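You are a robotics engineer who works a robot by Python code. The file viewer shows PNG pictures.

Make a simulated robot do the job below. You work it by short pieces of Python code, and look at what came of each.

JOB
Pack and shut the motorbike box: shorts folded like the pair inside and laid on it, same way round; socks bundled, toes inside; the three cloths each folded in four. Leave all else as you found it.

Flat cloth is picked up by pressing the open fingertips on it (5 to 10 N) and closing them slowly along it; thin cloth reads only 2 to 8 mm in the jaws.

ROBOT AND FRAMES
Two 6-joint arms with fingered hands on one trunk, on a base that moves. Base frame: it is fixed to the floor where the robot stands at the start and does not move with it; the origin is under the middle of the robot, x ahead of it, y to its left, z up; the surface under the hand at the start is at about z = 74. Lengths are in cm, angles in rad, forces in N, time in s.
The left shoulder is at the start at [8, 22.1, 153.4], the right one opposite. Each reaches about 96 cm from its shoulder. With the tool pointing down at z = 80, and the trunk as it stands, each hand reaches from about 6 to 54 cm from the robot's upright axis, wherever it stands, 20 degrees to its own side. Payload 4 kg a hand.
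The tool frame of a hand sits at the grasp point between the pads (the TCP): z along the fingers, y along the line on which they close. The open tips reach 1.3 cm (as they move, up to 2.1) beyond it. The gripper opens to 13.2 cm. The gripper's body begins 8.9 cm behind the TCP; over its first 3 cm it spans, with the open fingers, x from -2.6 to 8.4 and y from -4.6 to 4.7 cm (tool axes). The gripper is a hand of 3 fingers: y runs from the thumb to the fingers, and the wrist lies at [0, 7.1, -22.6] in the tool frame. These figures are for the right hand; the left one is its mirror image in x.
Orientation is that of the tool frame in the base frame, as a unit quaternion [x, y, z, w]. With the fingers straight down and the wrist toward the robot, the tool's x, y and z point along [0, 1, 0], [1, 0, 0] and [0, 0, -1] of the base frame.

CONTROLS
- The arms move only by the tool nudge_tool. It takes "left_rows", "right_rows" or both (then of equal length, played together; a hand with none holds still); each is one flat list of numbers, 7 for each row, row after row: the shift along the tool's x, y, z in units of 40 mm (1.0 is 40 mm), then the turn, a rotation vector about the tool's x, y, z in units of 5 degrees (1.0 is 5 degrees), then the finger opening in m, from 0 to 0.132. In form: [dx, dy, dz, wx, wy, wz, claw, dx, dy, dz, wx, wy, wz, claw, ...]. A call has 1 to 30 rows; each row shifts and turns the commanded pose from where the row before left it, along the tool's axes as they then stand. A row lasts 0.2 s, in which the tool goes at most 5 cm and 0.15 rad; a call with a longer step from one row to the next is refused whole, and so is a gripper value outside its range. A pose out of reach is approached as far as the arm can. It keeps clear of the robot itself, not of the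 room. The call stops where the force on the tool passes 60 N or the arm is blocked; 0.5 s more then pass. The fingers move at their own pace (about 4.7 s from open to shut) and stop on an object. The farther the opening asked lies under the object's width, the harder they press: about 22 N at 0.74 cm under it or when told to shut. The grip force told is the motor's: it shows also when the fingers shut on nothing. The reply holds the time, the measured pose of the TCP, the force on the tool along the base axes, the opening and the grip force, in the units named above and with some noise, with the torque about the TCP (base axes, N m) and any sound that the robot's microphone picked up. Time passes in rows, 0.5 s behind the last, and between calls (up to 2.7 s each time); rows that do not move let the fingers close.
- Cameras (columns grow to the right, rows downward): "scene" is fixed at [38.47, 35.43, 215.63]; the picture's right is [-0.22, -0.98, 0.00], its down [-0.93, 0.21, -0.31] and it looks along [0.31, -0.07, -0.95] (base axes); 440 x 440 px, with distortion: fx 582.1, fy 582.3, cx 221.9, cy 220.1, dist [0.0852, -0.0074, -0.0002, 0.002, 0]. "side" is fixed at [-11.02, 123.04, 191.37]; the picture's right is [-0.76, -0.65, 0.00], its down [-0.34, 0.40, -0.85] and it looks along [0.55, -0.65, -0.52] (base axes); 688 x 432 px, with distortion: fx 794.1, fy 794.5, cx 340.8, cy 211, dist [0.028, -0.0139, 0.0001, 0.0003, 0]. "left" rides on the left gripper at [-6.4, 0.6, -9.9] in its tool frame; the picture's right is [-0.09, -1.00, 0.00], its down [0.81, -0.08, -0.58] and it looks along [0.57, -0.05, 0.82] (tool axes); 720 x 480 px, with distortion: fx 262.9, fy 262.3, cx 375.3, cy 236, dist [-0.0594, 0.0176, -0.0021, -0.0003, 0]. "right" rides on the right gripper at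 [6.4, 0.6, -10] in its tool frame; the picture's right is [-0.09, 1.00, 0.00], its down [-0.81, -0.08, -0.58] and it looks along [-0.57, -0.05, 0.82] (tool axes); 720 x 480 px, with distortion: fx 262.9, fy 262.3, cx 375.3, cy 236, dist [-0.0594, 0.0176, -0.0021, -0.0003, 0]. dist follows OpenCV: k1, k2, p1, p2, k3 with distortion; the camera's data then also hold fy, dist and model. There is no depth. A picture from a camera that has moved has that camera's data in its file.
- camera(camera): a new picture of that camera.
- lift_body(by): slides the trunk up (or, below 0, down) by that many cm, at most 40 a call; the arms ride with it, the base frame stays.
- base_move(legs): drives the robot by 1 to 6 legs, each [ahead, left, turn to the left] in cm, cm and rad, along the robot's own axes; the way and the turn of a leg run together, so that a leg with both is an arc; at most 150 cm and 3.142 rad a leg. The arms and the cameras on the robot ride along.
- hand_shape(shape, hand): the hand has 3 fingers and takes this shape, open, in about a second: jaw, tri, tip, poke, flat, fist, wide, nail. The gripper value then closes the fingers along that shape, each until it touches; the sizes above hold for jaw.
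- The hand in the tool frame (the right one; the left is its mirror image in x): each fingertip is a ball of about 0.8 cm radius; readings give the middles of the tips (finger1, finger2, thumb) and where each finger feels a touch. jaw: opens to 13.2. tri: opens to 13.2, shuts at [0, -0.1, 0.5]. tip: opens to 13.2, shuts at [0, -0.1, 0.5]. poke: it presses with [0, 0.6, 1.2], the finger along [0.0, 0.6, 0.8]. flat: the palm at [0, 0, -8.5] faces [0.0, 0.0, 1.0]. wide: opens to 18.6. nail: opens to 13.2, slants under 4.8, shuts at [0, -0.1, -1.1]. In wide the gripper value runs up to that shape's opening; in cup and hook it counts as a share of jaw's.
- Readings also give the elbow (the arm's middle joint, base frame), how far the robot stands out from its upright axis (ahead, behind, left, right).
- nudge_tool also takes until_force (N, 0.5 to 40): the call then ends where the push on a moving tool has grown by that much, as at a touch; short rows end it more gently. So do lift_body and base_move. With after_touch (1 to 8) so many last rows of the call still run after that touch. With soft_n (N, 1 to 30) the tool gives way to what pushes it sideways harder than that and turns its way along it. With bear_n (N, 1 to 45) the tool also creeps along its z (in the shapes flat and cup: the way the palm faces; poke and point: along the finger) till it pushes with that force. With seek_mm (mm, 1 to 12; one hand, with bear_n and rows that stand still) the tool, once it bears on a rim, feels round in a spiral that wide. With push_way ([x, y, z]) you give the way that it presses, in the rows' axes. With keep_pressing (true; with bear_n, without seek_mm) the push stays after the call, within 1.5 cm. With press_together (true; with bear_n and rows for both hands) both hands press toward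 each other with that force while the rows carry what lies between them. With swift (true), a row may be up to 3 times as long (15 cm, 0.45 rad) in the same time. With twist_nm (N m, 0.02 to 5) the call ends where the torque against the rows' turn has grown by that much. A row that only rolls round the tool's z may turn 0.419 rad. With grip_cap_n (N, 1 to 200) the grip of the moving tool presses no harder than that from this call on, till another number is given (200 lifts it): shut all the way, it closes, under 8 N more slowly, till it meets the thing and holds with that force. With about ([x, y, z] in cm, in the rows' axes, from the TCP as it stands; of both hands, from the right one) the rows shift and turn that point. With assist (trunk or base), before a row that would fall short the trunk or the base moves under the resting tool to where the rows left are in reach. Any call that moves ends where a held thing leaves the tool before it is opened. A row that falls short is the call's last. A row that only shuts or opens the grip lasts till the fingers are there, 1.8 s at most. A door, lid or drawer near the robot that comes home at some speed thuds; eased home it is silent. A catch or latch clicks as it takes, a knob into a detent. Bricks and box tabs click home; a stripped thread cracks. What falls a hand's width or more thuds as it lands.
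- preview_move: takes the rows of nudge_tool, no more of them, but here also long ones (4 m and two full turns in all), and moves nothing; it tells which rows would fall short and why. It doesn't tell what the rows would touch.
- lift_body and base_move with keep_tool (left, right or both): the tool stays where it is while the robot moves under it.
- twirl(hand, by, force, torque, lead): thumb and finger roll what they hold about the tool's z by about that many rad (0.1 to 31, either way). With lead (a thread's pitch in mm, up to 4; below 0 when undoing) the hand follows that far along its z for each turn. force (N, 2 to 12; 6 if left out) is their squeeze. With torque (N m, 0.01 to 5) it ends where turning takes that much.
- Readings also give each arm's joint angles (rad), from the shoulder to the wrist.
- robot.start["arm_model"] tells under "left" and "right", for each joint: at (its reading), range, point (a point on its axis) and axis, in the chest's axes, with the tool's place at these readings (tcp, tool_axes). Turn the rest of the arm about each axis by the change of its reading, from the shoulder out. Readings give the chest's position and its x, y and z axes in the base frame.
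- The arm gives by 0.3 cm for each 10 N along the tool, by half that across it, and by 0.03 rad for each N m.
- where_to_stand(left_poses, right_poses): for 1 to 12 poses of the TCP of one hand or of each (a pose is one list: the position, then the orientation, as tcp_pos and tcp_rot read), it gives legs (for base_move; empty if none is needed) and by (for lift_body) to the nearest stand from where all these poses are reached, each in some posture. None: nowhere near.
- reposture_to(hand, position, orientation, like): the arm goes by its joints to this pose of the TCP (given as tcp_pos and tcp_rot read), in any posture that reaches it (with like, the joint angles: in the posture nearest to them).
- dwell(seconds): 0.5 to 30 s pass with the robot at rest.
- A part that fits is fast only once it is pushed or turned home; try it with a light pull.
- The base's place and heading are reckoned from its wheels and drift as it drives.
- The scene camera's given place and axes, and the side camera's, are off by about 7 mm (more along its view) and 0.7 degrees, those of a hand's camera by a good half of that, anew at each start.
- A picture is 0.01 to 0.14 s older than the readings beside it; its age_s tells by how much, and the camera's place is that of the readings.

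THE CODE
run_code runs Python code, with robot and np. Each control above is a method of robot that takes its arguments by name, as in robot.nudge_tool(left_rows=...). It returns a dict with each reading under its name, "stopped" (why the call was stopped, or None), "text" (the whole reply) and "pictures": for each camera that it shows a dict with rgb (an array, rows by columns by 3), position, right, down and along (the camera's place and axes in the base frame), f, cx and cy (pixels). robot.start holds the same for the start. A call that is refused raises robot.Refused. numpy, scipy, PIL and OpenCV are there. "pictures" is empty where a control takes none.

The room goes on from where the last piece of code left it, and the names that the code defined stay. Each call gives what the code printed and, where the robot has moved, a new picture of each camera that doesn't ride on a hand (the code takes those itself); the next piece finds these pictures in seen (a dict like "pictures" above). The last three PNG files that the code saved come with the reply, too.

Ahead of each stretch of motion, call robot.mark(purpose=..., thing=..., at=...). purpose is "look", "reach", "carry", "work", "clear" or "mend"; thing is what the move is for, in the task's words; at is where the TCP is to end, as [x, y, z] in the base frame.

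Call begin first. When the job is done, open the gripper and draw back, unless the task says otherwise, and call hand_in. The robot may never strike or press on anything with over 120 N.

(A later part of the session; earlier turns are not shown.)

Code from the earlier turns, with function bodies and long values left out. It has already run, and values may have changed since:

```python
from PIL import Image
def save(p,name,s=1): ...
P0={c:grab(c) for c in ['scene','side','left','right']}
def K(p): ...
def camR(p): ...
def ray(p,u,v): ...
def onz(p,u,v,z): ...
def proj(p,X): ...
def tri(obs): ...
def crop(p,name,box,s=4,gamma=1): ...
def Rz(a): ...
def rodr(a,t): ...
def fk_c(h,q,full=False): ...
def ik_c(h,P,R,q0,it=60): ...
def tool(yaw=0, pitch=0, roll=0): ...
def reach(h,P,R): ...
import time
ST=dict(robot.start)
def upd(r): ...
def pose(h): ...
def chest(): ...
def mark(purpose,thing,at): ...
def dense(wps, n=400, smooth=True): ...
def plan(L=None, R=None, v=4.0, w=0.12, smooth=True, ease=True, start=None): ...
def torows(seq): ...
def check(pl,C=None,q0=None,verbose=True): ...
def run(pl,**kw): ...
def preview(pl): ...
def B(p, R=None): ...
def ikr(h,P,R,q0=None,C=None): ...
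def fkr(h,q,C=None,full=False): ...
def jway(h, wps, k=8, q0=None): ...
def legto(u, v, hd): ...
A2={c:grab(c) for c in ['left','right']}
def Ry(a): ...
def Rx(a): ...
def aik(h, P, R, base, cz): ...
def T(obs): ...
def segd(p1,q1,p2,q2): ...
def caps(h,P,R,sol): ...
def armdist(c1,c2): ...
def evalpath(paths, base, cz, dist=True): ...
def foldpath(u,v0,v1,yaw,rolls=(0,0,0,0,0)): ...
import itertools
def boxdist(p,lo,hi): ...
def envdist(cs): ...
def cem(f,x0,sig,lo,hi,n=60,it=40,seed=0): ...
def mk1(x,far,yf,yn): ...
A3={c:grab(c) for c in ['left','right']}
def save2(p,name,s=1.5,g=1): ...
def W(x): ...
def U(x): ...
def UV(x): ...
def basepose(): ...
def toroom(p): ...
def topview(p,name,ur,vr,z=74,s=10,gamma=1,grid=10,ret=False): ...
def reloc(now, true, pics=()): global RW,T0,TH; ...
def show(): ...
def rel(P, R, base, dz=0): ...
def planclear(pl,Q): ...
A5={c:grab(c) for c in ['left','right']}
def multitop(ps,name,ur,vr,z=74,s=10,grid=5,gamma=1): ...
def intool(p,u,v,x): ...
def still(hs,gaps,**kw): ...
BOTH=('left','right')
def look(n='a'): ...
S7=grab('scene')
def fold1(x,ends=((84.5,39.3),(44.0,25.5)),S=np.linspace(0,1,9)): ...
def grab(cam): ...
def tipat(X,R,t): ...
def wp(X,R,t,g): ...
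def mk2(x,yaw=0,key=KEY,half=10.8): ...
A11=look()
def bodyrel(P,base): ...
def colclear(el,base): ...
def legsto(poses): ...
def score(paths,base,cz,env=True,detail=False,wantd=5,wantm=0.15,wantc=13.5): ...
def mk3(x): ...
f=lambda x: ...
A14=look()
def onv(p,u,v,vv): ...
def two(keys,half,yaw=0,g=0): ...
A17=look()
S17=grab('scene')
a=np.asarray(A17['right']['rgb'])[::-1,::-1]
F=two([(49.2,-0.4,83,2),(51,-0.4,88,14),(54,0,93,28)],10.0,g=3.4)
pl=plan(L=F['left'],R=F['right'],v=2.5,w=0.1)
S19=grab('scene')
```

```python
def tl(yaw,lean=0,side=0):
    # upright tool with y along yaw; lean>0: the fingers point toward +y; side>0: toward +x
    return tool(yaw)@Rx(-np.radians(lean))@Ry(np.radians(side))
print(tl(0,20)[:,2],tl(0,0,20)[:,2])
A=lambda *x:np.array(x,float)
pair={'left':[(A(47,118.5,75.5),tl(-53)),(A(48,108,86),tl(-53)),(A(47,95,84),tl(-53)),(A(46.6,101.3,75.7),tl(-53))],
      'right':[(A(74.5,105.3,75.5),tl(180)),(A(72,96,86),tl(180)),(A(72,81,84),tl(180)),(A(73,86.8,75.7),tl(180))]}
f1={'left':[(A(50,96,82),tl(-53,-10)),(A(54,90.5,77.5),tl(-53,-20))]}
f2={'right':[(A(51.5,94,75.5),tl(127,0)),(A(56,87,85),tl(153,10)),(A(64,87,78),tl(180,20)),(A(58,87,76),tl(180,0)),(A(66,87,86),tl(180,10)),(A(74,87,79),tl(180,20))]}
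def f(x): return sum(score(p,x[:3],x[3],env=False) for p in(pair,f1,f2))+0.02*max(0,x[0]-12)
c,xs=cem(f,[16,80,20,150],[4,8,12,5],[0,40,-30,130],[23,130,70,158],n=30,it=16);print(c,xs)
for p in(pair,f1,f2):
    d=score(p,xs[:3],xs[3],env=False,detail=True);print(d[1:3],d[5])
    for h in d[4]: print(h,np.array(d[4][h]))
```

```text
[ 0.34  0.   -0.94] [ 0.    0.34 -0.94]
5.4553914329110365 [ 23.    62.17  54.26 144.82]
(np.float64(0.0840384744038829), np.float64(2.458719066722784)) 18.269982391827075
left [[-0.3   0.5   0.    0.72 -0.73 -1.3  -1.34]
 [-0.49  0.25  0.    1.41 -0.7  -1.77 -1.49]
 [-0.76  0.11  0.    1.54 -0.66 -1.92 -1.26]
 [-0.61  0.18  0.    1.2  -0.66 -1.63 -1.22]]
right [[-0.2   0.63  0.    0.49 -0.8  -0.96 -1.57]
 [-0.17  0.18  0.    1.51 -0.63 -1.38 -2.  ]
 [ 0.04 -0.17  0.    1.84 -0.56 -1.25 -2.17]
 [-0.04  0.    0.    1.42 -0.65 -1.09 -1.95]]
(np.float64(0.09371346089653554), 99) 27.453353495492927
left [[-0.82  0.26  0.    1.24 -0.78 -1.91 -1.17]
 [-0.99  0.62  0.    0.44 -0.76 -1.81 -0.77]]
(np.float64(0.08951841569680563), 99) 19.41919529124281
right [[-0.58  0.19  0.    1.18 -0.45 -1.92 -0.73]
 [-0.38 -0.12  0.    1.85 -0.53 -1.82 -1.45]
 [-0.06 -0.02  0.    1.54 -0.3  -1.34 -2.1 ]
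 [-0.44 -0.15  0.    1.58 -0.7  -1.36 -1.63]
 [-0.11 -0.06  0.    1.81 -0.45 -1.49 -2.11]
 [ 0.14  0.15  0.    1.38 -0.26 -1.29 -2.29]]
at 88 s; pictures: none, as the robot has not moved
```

```python
def flipy(seq,fl): return [(p,R@Rz(np.pi) if fl else R) for p,R in seq]
toeP=pair['left'];cuffP=pair['right'];F1=f1['left'];F2=f2['right'][:3];F3=f2['right'][3:]
oth={'left':'right','right':'left'}
grid=list(itertools.product((16,22),range(40,131,10),range(-45,61,15),(144,152)))
t0=time.time();tab={}
for h in BOTH:
    for fl in(0,1):
        for nm,seq in(('toe',toeP),('cuff',cuffP),('F1',F1),('F2',F2),('F3',F3)):
            tab[h,fl,nm]=np.array([score({h:flipy(seq,fl)},g[:3],g[3],env=False) for g in grid])
print(time.time()-t0)
res=[]
for ht,ft,fc,h2,fl2 in itertools.product(BOTH,(0,1),(0,1),BOTH,(0,1)):
    tot=tab[ht,ft,'toe']+tab[oth[ht],fc,'cuff']+tab[ht,ft,'F1']+tab[h2,fl2,'F2']+tab[h2,fl2,'F3']
    for i in np.argsort(tot)[:6]:
        g=grid[i];c=tot[i]+score({ht:flipy(toeP,ft),oth[ht]:flipy(cuffP,fc)},g[:3],g[3],env=False)-tab[ht,ft,'toe'][i]-tab[oth[ht],fc,'cuff'][i]
        res.append((round(float(c),1),ht,ft,fc,h2,fl2,g))
res.sort()
for r in res[:14]: print(r)
```

```text
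1.9516949653625488
(0.0, 'left', 1, 0, 'right', 0, (16, 80, 30, 144))
(0.0, 'left', 1, 0, 'right', 0, (16, 90, 15, 144))
(0.1, 'left', 1, 0, 'right', 0, (16, 70, 45, 144))
(0.2, 'left', 1, 0, 'right', 0, (16, 80, 45, 152))
(0.3, 'left', 1, 0, 'right', 0, (22, 90, 30, 152))
(0.5, 'left', 1, 0, 'right', 0, (22, 90, 15, 152))
(9.2, 'right', 1, 0, 'left', 0, (22, 110, -45, 152))
(9.2, 'right', 1, 0, 'left', 0, (22, 120, -45, 144))
(11.5, 'right', 1, 0, 'left', 0, (16, 120, -45, 144))
(13.3, 'right', 0, 0, 'left', 0, (22, 110, -30, 152))
(13.5, 'right', 1, 0, 'left', 0, (22, 110, -30, 144))
(14.5, 'right', 1, 0, 'left', 0, (22, 110, -45, 144))
(15.9, 'right', 1, 1, 'left', 0, (22, 110, -30, 144))
(16.7, 'right', 0, 0, 'right', 0, (22, 100, -15, 152))
at 88 s; pictures: none, as the robot has not moved
```

```python
mark('reach','socks',[47,118.5,82])
lg,tr=legsto([(17,80,30)])
rr=bodyrel(pose('right')[0],basepose())
print([ (Rz(np.radians(b[2]))@rr+[b[0],b[1],0])[:2] for b in tr])
upd(robot.base_move(legs=lg));show()
A20=look()
multitop([A20['left']],'b.png',(30,110),(70,160),s=12,z=74.3)
S20=grab('scene');crop(S20,'c.png',(110,260,330,440),5,0.8)
```

```text
[array([57.05, -1.21]), array([59.57,  7.73]), array([61.55, 16.8 ]), array([62.99, 25.97]), array([63.89, 35.21]), array([64.24, 44.49]), array([64.04, 53.77]), array([63.29, 63.02])]
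t 91.7 stopped None base [17.86 79.31 31.1 ] chest z 154.3
  left [54.29 80.94 92.96] y [0.78 0.42 0.47] z [ 0.41  0.22 -0.88] gap 3.46 grip 0.1 F [-0.11 -0.3   0.5 ] q [-1.1   0.16  0.    1.47  0.18 -1.74  1.07] tips [[-1.27, 2.51, 0.62], [1.25, 2.52, 0.5], [0.0, -2.7, 0.38]]
  right [63.9  63.26 92.97] y [0.78 0.42 0.47] z [ 0.41  0.22 -0.88] gap 3.58 grip 0.2 F [0.27 2.46 1.8 ] q [ 0.68 -0.37  0.    2.   -0.12 -1.8  -0.65] tips [[1.16, 2.48, 0.53], [-1.28, 2.53, 0.52], [-0.01, -2.66, 0.37]]
at 92 s; pictures: scene, side, a.png, b.png, c.png
```

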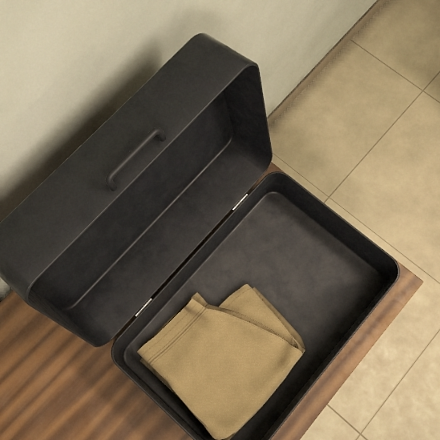

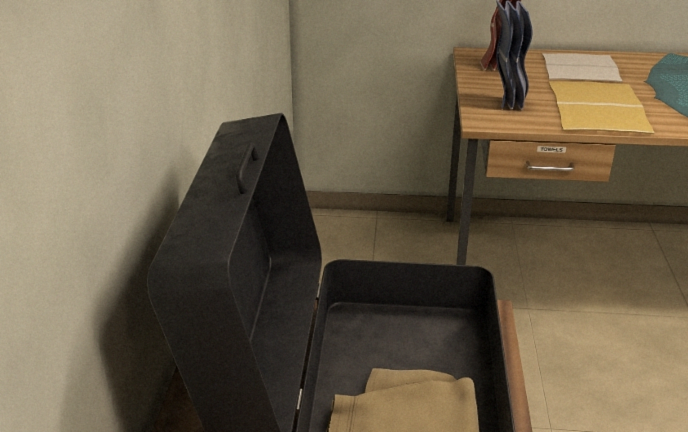

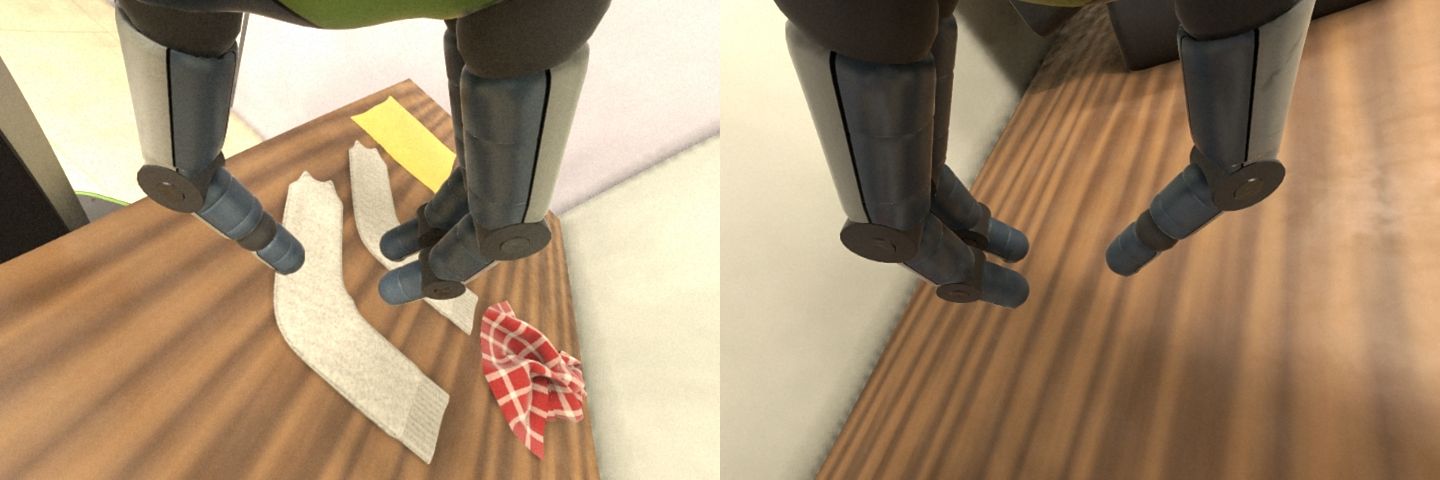

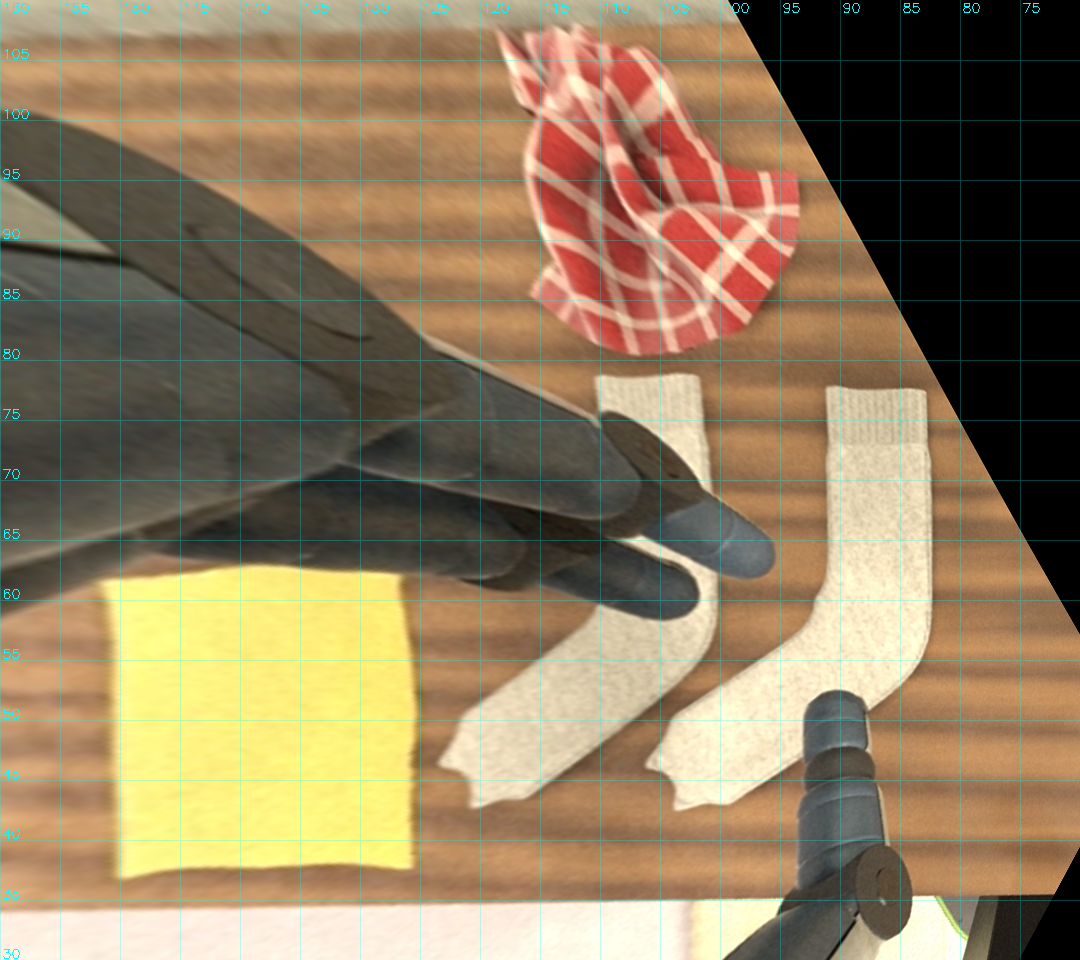

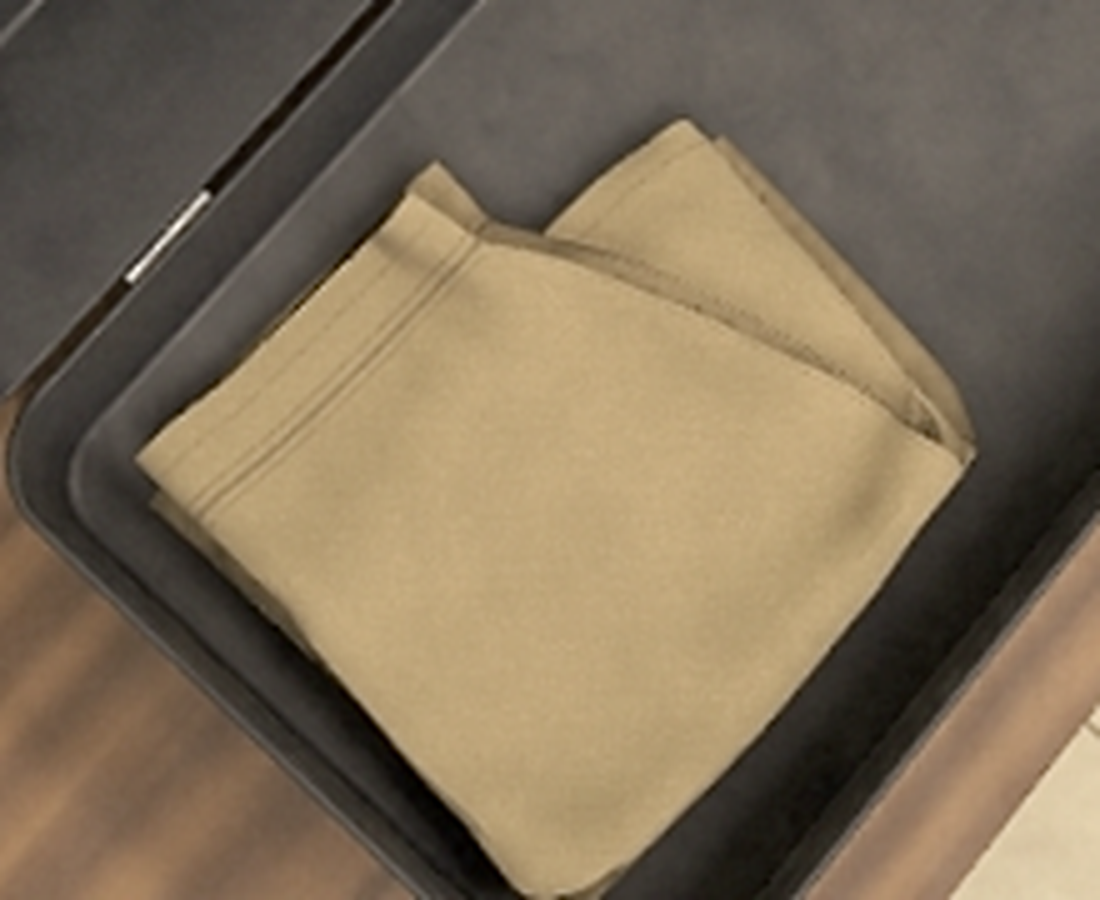

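```python
upd(robot.lift_body(by=146-ST['chest position'][2]))
def cz(): return ST['chest position'][2]
def seed(h,P,R): return aik(h,P,R,basepose(),cz())[0][0]
gL=(A(47.2,118.3,81.5),tl(125));gR=(A(74.5,105.5,83),tl(180))
L=[(A(52,98,87),tl(75)@np.eye(3),4),(*gL,4)];R=[(A(68,82,88),tl(105),4),(*gR,4)]
L=jway('left',[(*gL,4,seed('left',*gL))],k=10);R=jway('right',[(*gR,4,seed('right',*gR))],k=10)
pl=plan(L=L,R=R,v=4.5,w=0.146);Q=check(pl);planclear(pl,Q);preview(pl)
for h in pl: print(h,np.array([x[0] for x in pl[h]])[::3])
```

```text
left 20 rows; bad [] 
   qmin [-1.1  -0.02  0.    1.48  0.19 -1.74  1.07] qmax [ 0.08  0.16  0.    1.58  0.7  -1.57  1.55] maxstep 0.06
right 20 rows; bad [] 
   qmin [-0.37 -0.37  0.    1.07 -0.61 -1.81 -2.05] qmax [ 0.68  0.4   0.    2.01 -0.13 -1.08 -0.65] maxstep 0.08
left box/lid clearance 55.9 lowest 81.5 max u 55.4
right box/lid clearance 41.1 lowest 80.7 max u 76.5
arm-arm 2.2
every row is in reach
left fingertips at the last pose, as now bent (base frame): [[-37.0, 124.3, 80.8], [-37.7, 122.0, 80.9], [-32.4, 121.6, 81.0]]
right fingertips at the last pose, as now bent (base frame): [[-6.8, 126.6, 82.3], [-8.2, 128.5, 82.3], [-3.5, 130.7, 82.4]]
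left [[ 54.25  81.16  84.75]
 [ 55.55  87.35  83.93]
 [ 55.88  94.39  83.1 ]
 [ 55.15 100.86  82.44]
 [ 53.57 106.68  81.95]
 [ 51.35 111.83  81.63]
 [ 48.67 116.3   81.51]]
right [[ 63.85  63.46  84.81]
 [ 68.16  67.34  83.23]
 [ 72.15  73.09  81.83]
 [ 74.81  79.64  80.97]
 [ 76.18  86.67  80.7 ]
 [ 76.36  94.02  81.07]
 [ 75.44 101.61  82.15]]
at 93 s; pictures: scene, side
```

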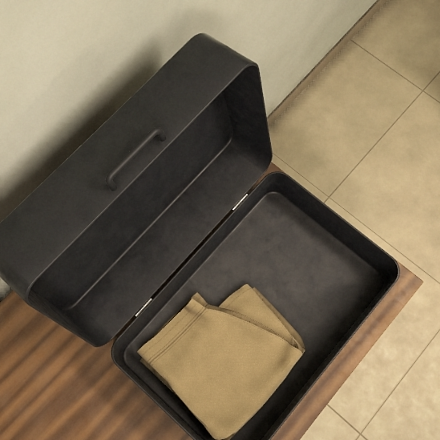

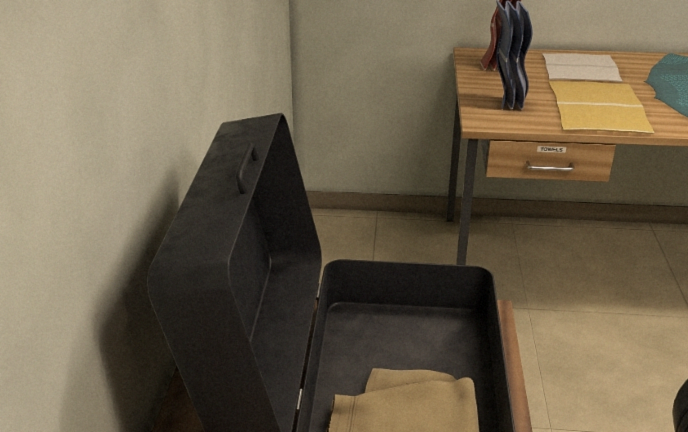

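```python
run(pl);show()
A21=look()
multitop([A21['left'],A21['right']],'b.png',(35,105),(80,140),s=12,z=74.3)
```

```text
t 98.6 stopped None base [17.85 79.33 31.1 ] chest z 146.05
  left [ 47.15 118.32  81.31] y [-0.57  0.82 -0.01] z [ 0. -0. -1.] gap 3.94 grip 0.1 F [-1.7  -0.07  1.5 ] q [ 0.08 -0.03  0.    1.58  0.7  -1.56  1.55] tips [[-1.17, 2.79, 0.61], [1.25, 2.82, 0.52], [0.11, -2.92, 0.43]]
  right [ 74.42 105.46  82.83] y [-1.  0.  0.] z [-0. -0. -1.] gap 4.13 grip 0.1 F [0.  0.  0.1] q [-0.37  0.39  0.    1.08 -0.62 -1.08 -2.04] tips [[1.23, 2.81, 0.44], [-1.18, 2.84, 0.53], [0.07, -2.87, 0.37]]
at 99 s; pictures: scene, side, a.png, b.png
```

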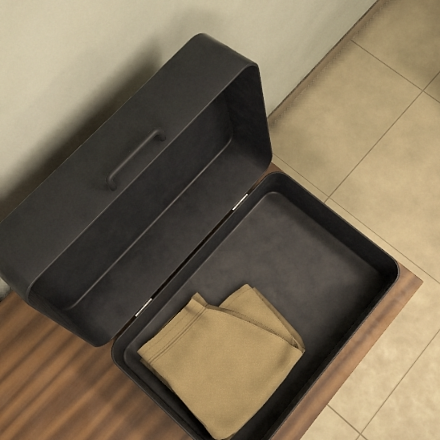

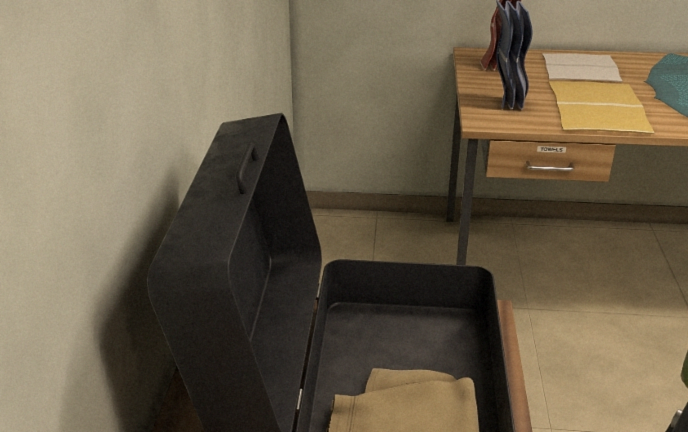

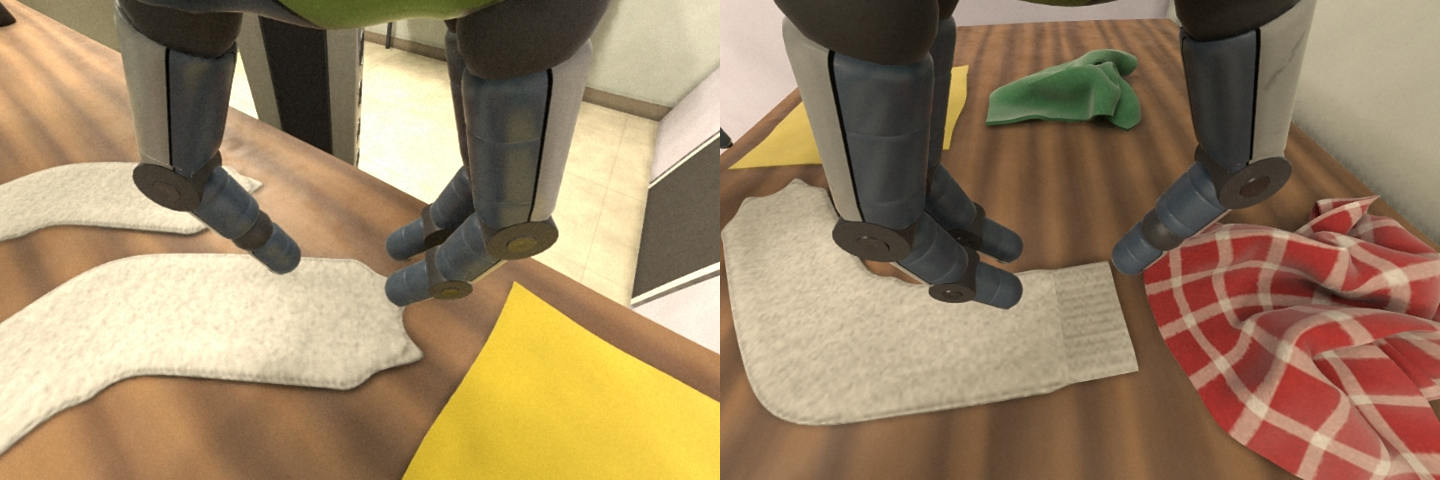

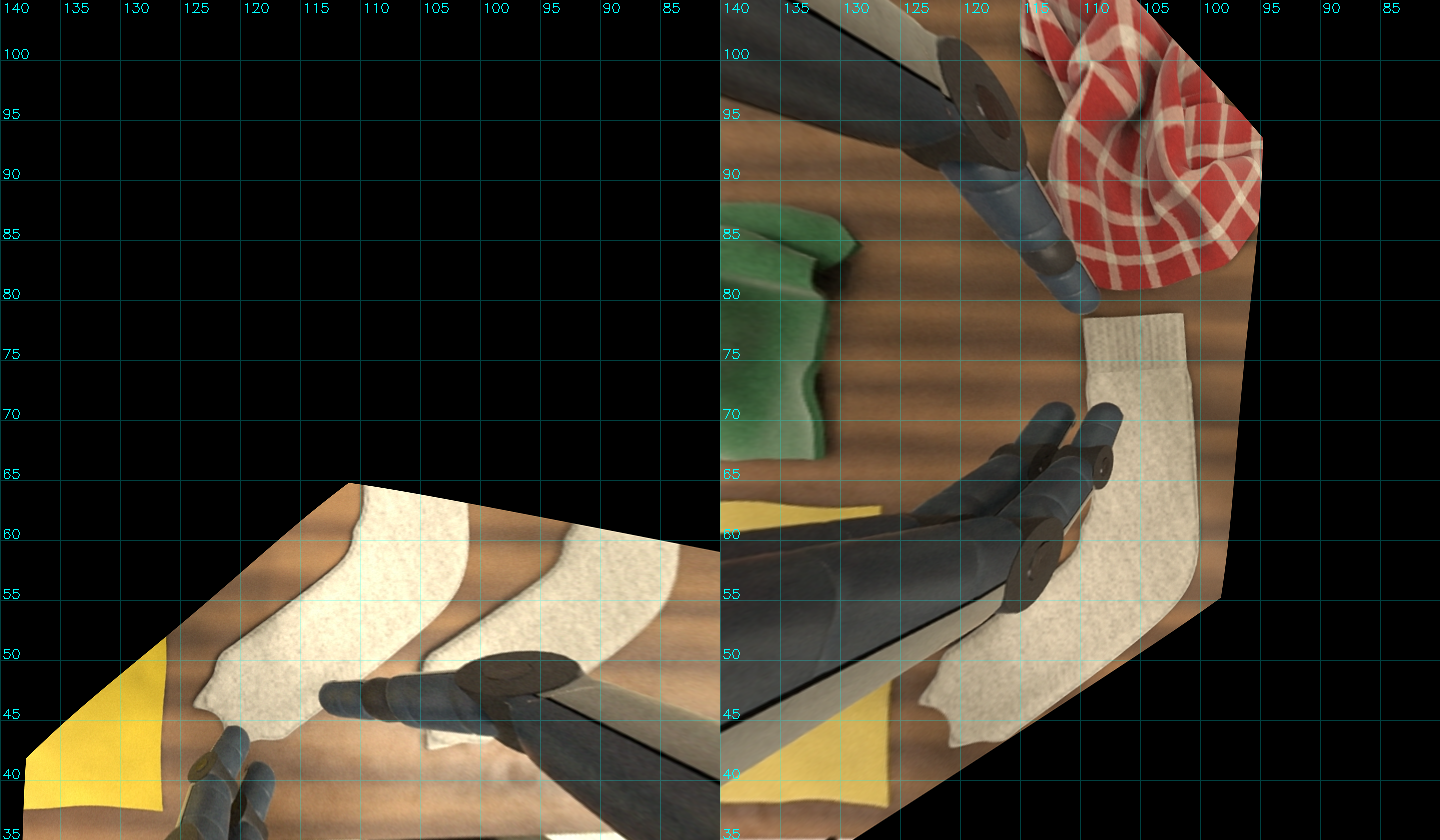

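```python
def pinch(spec,force=6.5,step=0.35,settle=4,end=1.4):
    # spec: {hand:(gap0, shift along tool y while closing)}
    off=np.mean([UV(ST[h+'_force'])[2] for h in spec]) if not hasattr(pinch,'off') else pinch.off
    n=int(np.ceil((max(g for g,_ in spec.values())-end)/step));kw={}
    for h,(g0,sh) in spec.items():
        rows=[[0,0,0,0,0,0,g0/100]]*settle
        for i in range(1,n+1): rows.append([0,(sh/n if abs(sh)>.05 else 0.02*(-1)**i)/4,0,0,0,0,(g0+(end-g0)*i/n)/100])
        rows+=[[0,0,0,0,0,0,0.]]*2
        kw[h+'_rows']=[float(x) for r in rows for x in r]
    return upd(robot.nudge_tool(**kw,bear_n=float(np.clip(force+off,3,11))))
pl=plan(L=[(A(47.4,118.3,75.9),tl(125),4)],R=[(A(74.9,105.7,75.9),tl(180),4)],v=2.5);run(pl);show()
mark('work','socks',[48.2,117.2,75.5])
pinch({'left':(4,-1.4),'right':(4,1.4)});show()
A22=look()
```

```text
t 99.8 stopped None base [17.85 79.33 31.1 ] chest z 146.05
  left [ 47.4  118.34  75.91] y [-0.57  0.82  0.  ] z [-0.  0. -1.] gap 3.94 grip 0.0 F [-1.7  -0.07  1.8 ] q [ 0.07  0.01  0.    1.38  0.7  -1.43  1.45] tips [[-1.17, 2.79, 0.61], [1.25, 2.82, 0.52], [0.11, -2.92, 0.43]]
  right [ 74.98 105.71  75.89] y [-1. -0. -0.] z [ 0. -0. -1.] gap 4.13 grip 0.1 F [-0.06 -0.08  0.3 ] q [-0.36  0.51  0.    0.66 -0.74 -0.84 -1.83] tips [[1.23, 2.81, 0.44], [-1.18, 2.84, 0.53], [0.07, -2.87, 0.37]]
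t 103.2 stopped None base [17.85 79.33 31.1 ] chest z 146.06
  left [ 48.17 117.1   75.25] y [-0.57  0.82  0.  ] z [-0.  0. -1.] gap 1.01 grip 22.4 F [-1.93  0.62  2.8 ] q [ 0.03  0.02  0.    1.35  0.71 -1.39  1.46] tips [[-1.33, 0.62, 0.18], [1.2, 0.54, 0.17], [0.03, -0.57, -0.07]]
  right [ 73.56 105.81  75.27] y [-1.   -0.01 -0.  ] z [ 0. -0. -1.] gap 1.13 grip 21.9 F [-0.48 -1.91  8.7 ] q [-0.39  0.5   0.    0.67 -0.76 -0.85 -1.79] tips [[1.21, 0.7, 0.17], [-1.24, 0.67, 0.19], [-0.04, -0.59, -0.07]]
at 103 s; pictures: scene, side, a.png
```

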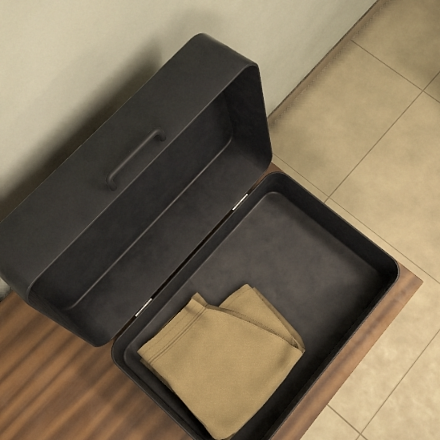

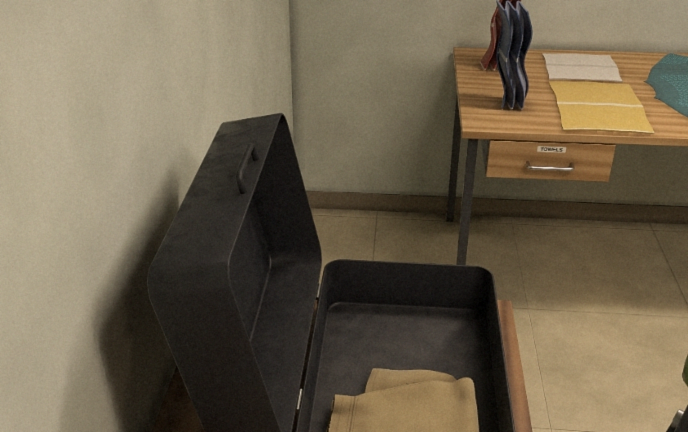

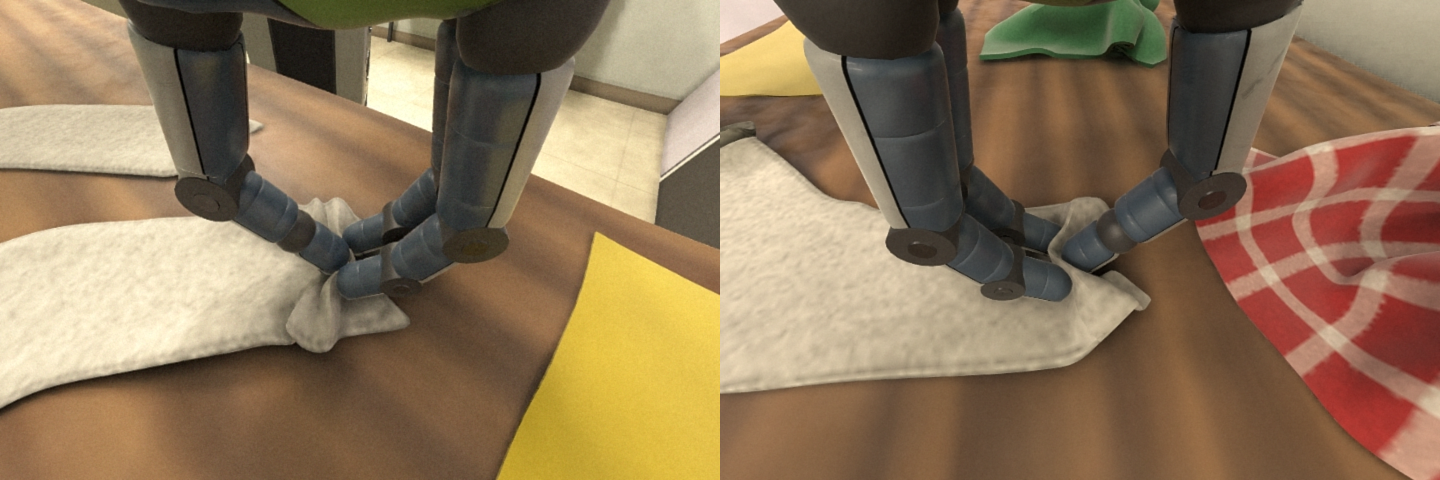

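```python
sL,sR=pose('left')[0].copy(),pose('right')[0].copy()
eL,eR=A(48.0,99.8,0),A(72.4,87.0,0)
def zz(p,du,dv,z): return A(p[0]+du,p[1]+dv,z)
mark('carry','socks',[48,99.8,76.3])
L=[(zz(sL,-1,-4,83),tl(125),0),(zz(sL,-3,-14,89),tl(125,-5),0),(zz(eL,-5,-12,88),tl(125,-5),0)]
R=[(zz(sR,-1.4,-4.2,83),tl(180),0),(zz(sR,-3.8,-15,89),tl(180),0),(zz(eR,-5,-12,88),tl(180),0)]
pl=plan(L=L,R=R,v=3);Q=check(pl);planclear(pl,Q)
print([round(float(np.linalg.norm(a[0]-b[0])),1) for a,b in zip(pl['left'],pl['right'])])
```

```text
left 14 rows; bad [] 
   qmin [-0.83 -0.34  0.    1.35  0.52 -1.55  1.47] qmax [ 0.03  0.02  0.    2.06  0.74 -1.1   2.38] maxstep 0.12
right 14 rows; bad [] 
   qmin [-0.39 -0.31  0.    0.67 -0.75 -1.27 -2.7 ] qmax [ 0.15  0.5   0.    2.04 -0.28 -0.85 -1.8 ] maxstep 0.21
left box/lid clearance 68.9 lowest 75.2 max u 48.2
right box/lid clearance 46.1 lowest 75.3 max u 73.6
arm-arm 11.7
[27.8, 27.7, 27.6, 27.6, 27.5, 27.5, 27.5, 27.5, 27.5, 27.5, 27.5, 27.5, 27.5, 27.5, 27.6]
at 103 s; pictures: none, as the robot has not moved
```

```python
run(pl);show()
A23=look()
multitop([A23['left'],A23['right']],'b.png',(30,100),(65,125),s=12,z=74.3)
```

```text
t 106.8 stopped None base [17.85 79.33 31.1 ] chest z 146.05
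  left [43.27 87.73 87.9 ] y [-0.58  0.81 -0.09] z [ 0.05 -0.07 -1.  ] gap 0.62 grip 22.1 F [-2.01  0.68  1.8 ] q [-0.84 -0.32  0.    2.02  0.51 -1.09  2.39] tips [[-1.24, 0.51, 0.3], [1.19, 0.62, 0.28], [-0.07, -0.49, 0.0]]
  right [67.27 74.82 87.6 ] y [-1.  0.  0.] z [-0.    0.01 -1.  ] gap 0.74 grip 22.0 F [0.25 0.32 0.7 ] q [ 0.16 -0.31  0.    2.02 -0.27 -1.06 -2.7 ] tips [[1.17, 0.57, 0.29], [-1.09, 0.64, 0.31], [-0.02, -0.61, 0.15]]
at 108 s; pictures: scene, side, a.png, b.png
```

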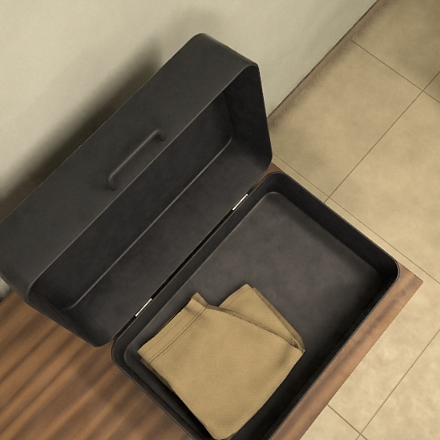

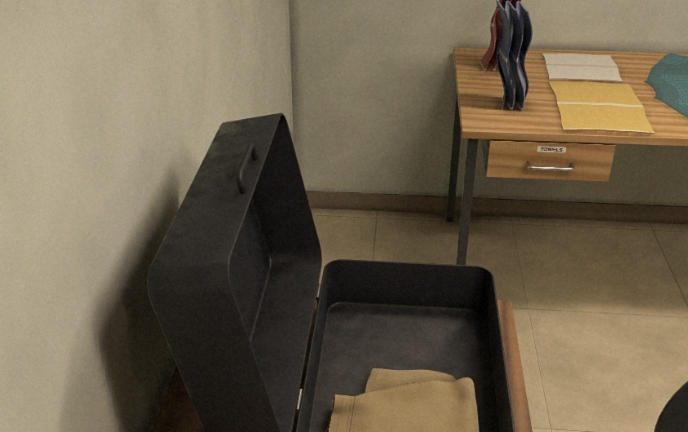

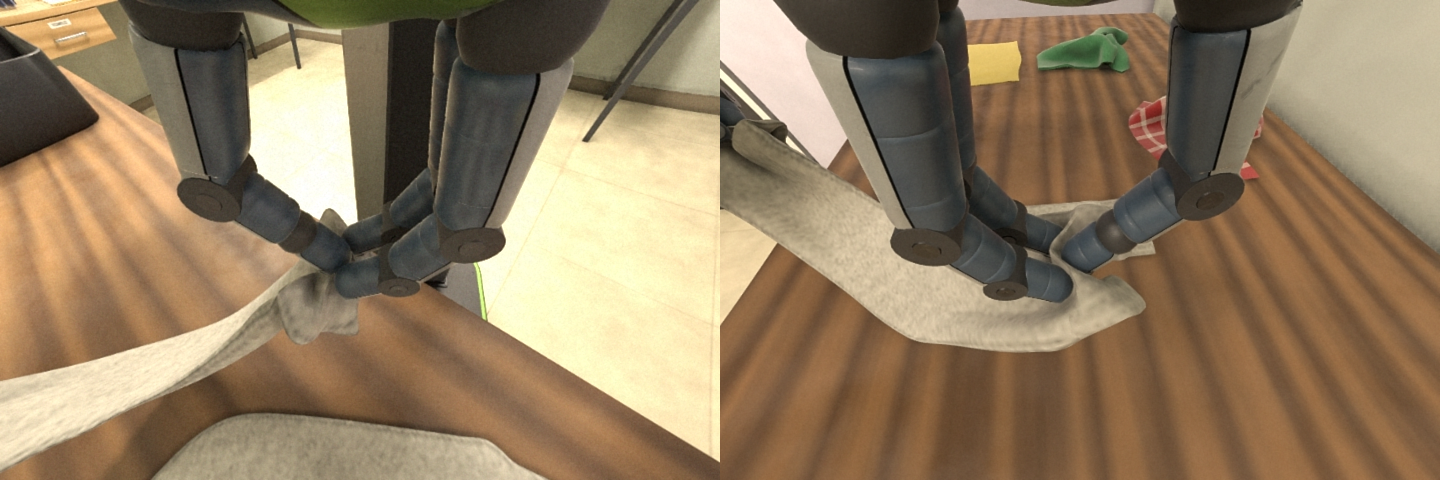

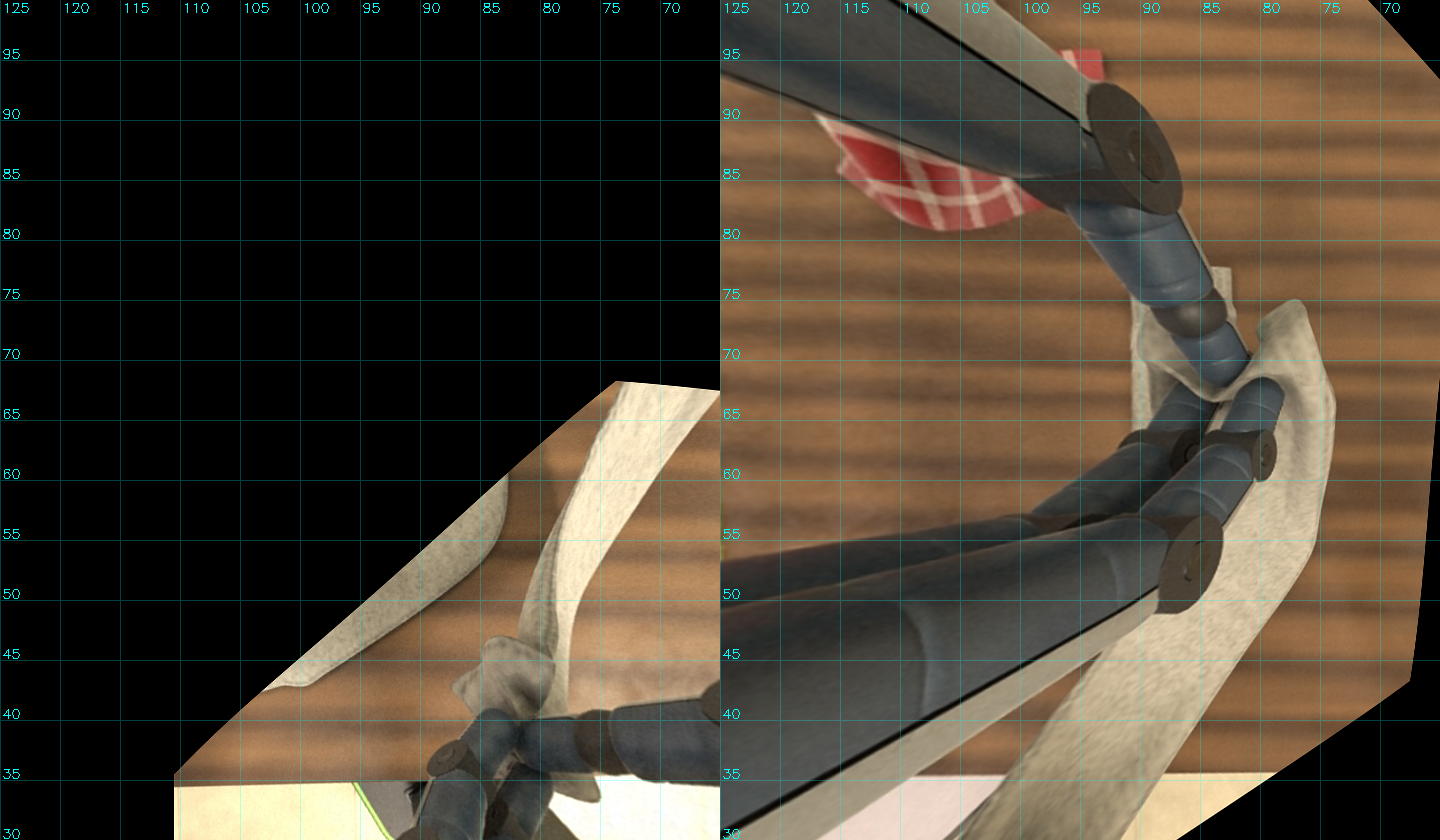

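```python
L=[(zz(eL,-4.3,-10,85),tl(125,-4),0),(zz(eL,-2.2,-5,81.2),tl(125,-2),0),(zz(eL,0,0,76.3),tl(125),0)]
R=[(zz(eR,-4.3,-10,85),tl(180),0),(zz(eR,-2.2,-5,81.2),tl(180),0),(zz(eR,0,0,76.3),tl(180),0)]
pl=plan(L=L,R=R,v=2.2);Q=check(pl);run(pl);show()
A24=look()
multitop([A24['left'],A24['right']],'b.png',(30,90),(70,125),s=13,z=74.7)
```

```text
left 10 rows; bad [] 
   qmin [-0.83 -0.32  0.    1.56  0.51 -1.13  1.87] qmax [-0.44 -0.15  0.    2.02  0.67 -1.08  2.39] maxstep 0.07
right 10 rows; bad [] 
   qmin [-0.1  -0.31  0.    1.4  -0.52 -1.07 -2.7 ] qmax [ 0.15  0.    0.    2.03 -0.27 -0.88 -2.27] maxstep 0.09
t 113.1 stopped None base [17.85 79.33 31.1 ] chest z 146.05
  left [48.03 99.76 76.35] y [-0.57  0.82 -0.  ] z [-0. -0. -1.] gap 0.62 grip 21.2 F [-1.96 -0.24  2.3 ] q [-0.45 -0.15  0.    1.56  0.68 -1.11  1.87] tips [[-1.24, 0.51, 0.3], [1.19, 0.62, 0.28], [-0.07, -0.49, 0.0]]
  right [72.41 86.92 76.26] y [-1.    0.    0.01] z [-0.01 -0.01 -1.  ] gap 0.74 grip 22.0 F [-0.25 -0.32  0.  ] q [-0.1   0.01  0.    1.39 -0.53 -0.89 -2.27] tips [[1.17, 0.57, 0.29], [-1.09, 0.64, 0.31], [-0.02, -0.61, 0.15]]
at 114 s; pictures: scene, side, a.png, b.png
```

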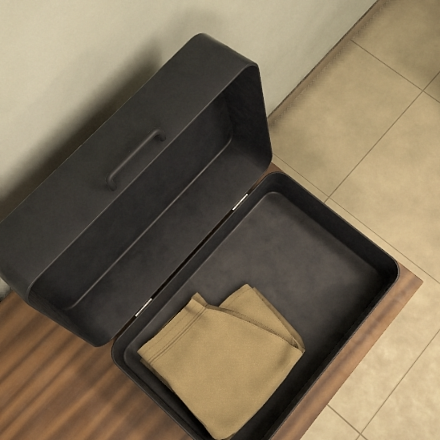

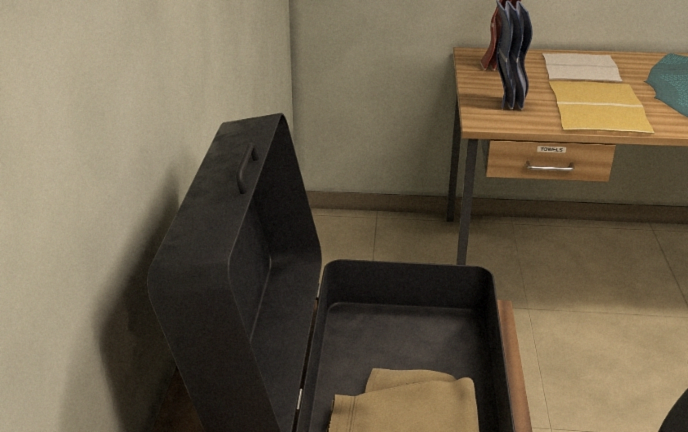

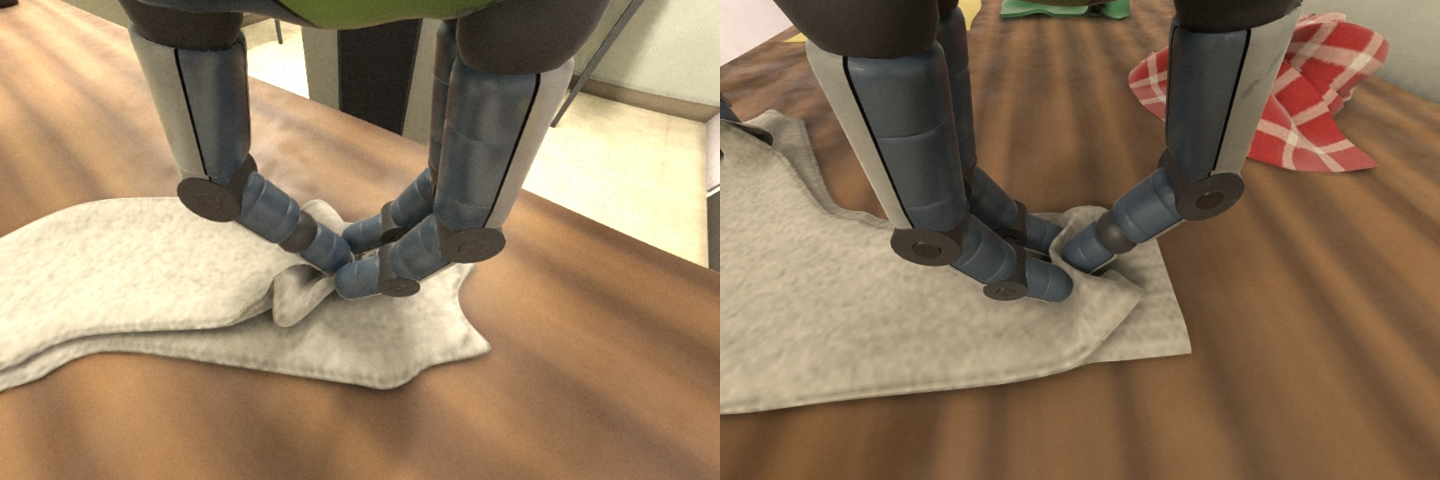

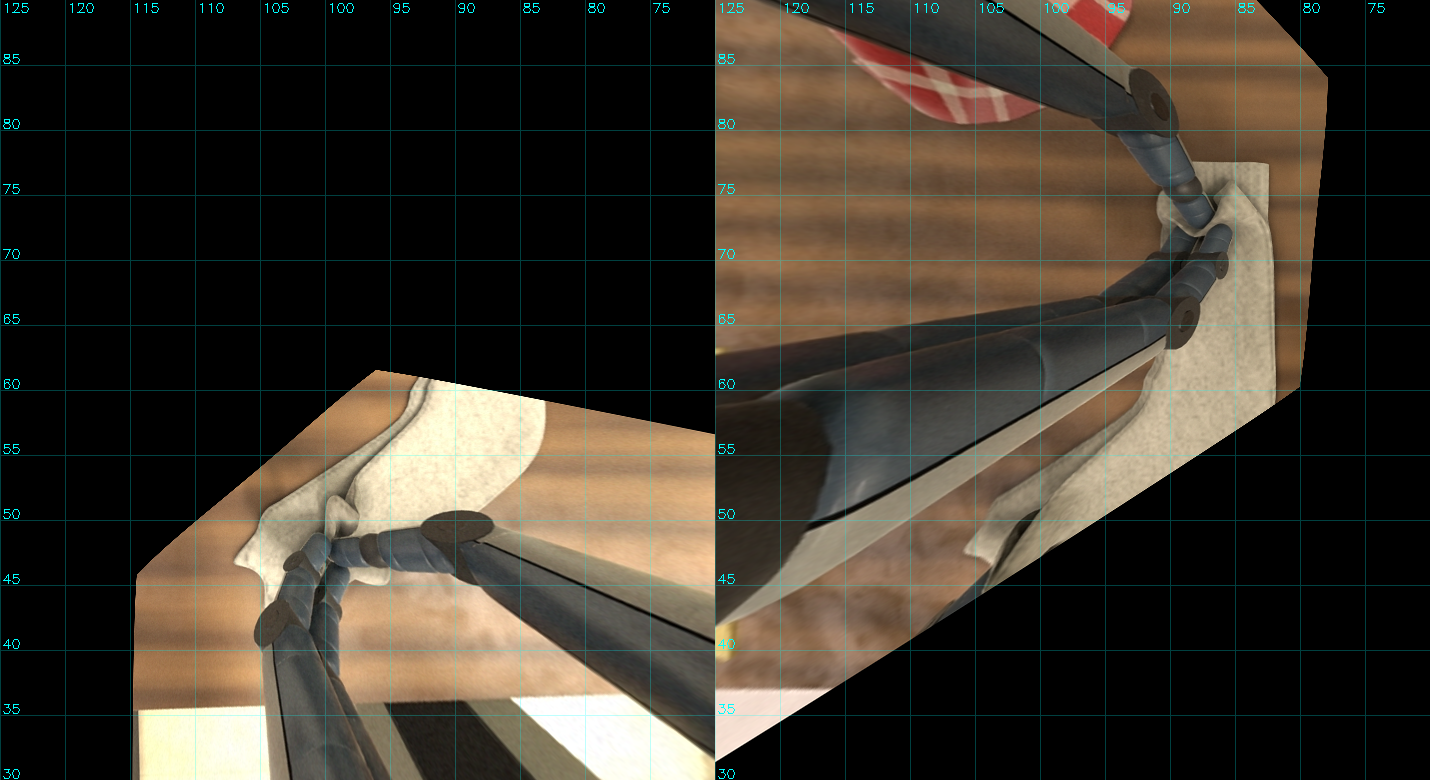

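```python
ax=A(np.cos(np.radians(-55)),np.sin(np.radians(-55)),0);toe=A(45.2,104.6,0)
def S_(s,z): return toe+ax*s+[0,0,z]
pL,pR=pose('left')[0],pose('right')[0]
n=8
pl={'left':[(*pose('left'),0),(zz(pL,0.4,0.4,75.9),tl(125),0)],'right':[(*pose('right'),0),(zz(pR,0,0.1,75.9),tl(180),0)]}
for i in range(1,n+1):
    s=i/n
    pl['left'].append((pl['left'][1][0]*(1-s)+S_(3.3,75.9)*s,tl(125),0.8+3.8*s))
    pl['right'].append((pl['right'][1][0]+[1.7*s,0,0],tl(180),0.8+3.6*s))
for h in pl: pl[h]+=[pl[h][-1]]
mark('work','socks',S_(3.3,75.9))
run(pl);show()
A25=look()
multitop([A25['left'],A25['right']],'b.png',(30,90),(70,125),s=13,z=74.7)
```

```text
t 116.8 stopped None base [17.85 79.33 31.1 ] chest z 146.05
  left [ 47.13 101.9   75.96] y [-0.57  0.82 -0.01] z [ 0. -0. -1.] gap 4.51 grip 0.1 F [-1.16 -1.    3.  ] q [-0.37 -0.17  0.    1.56  0.69 -1.15  1.8 ] tips [[-1.17, 3.16, 0.49], [1.19, 3.15, 0.5], [0.02, -3.18, 0.37]]
  right [74.13 87.   75.86] y [-1.  0.  0.] z [ 0.  0. -1.] gap 4.58 grip 0.0 F [-0.53 -0.35  1.7 ] q [-0.07  0.05  0.    1.33 -0.52 -0.85 -2.28] tips [[1.22, 3.23, 0.48], [-1.19, 3.13, 0.5], [0.05, -3.12, 0.33]]
at 117 s; pictures: scene, side, a.png, b.png
```

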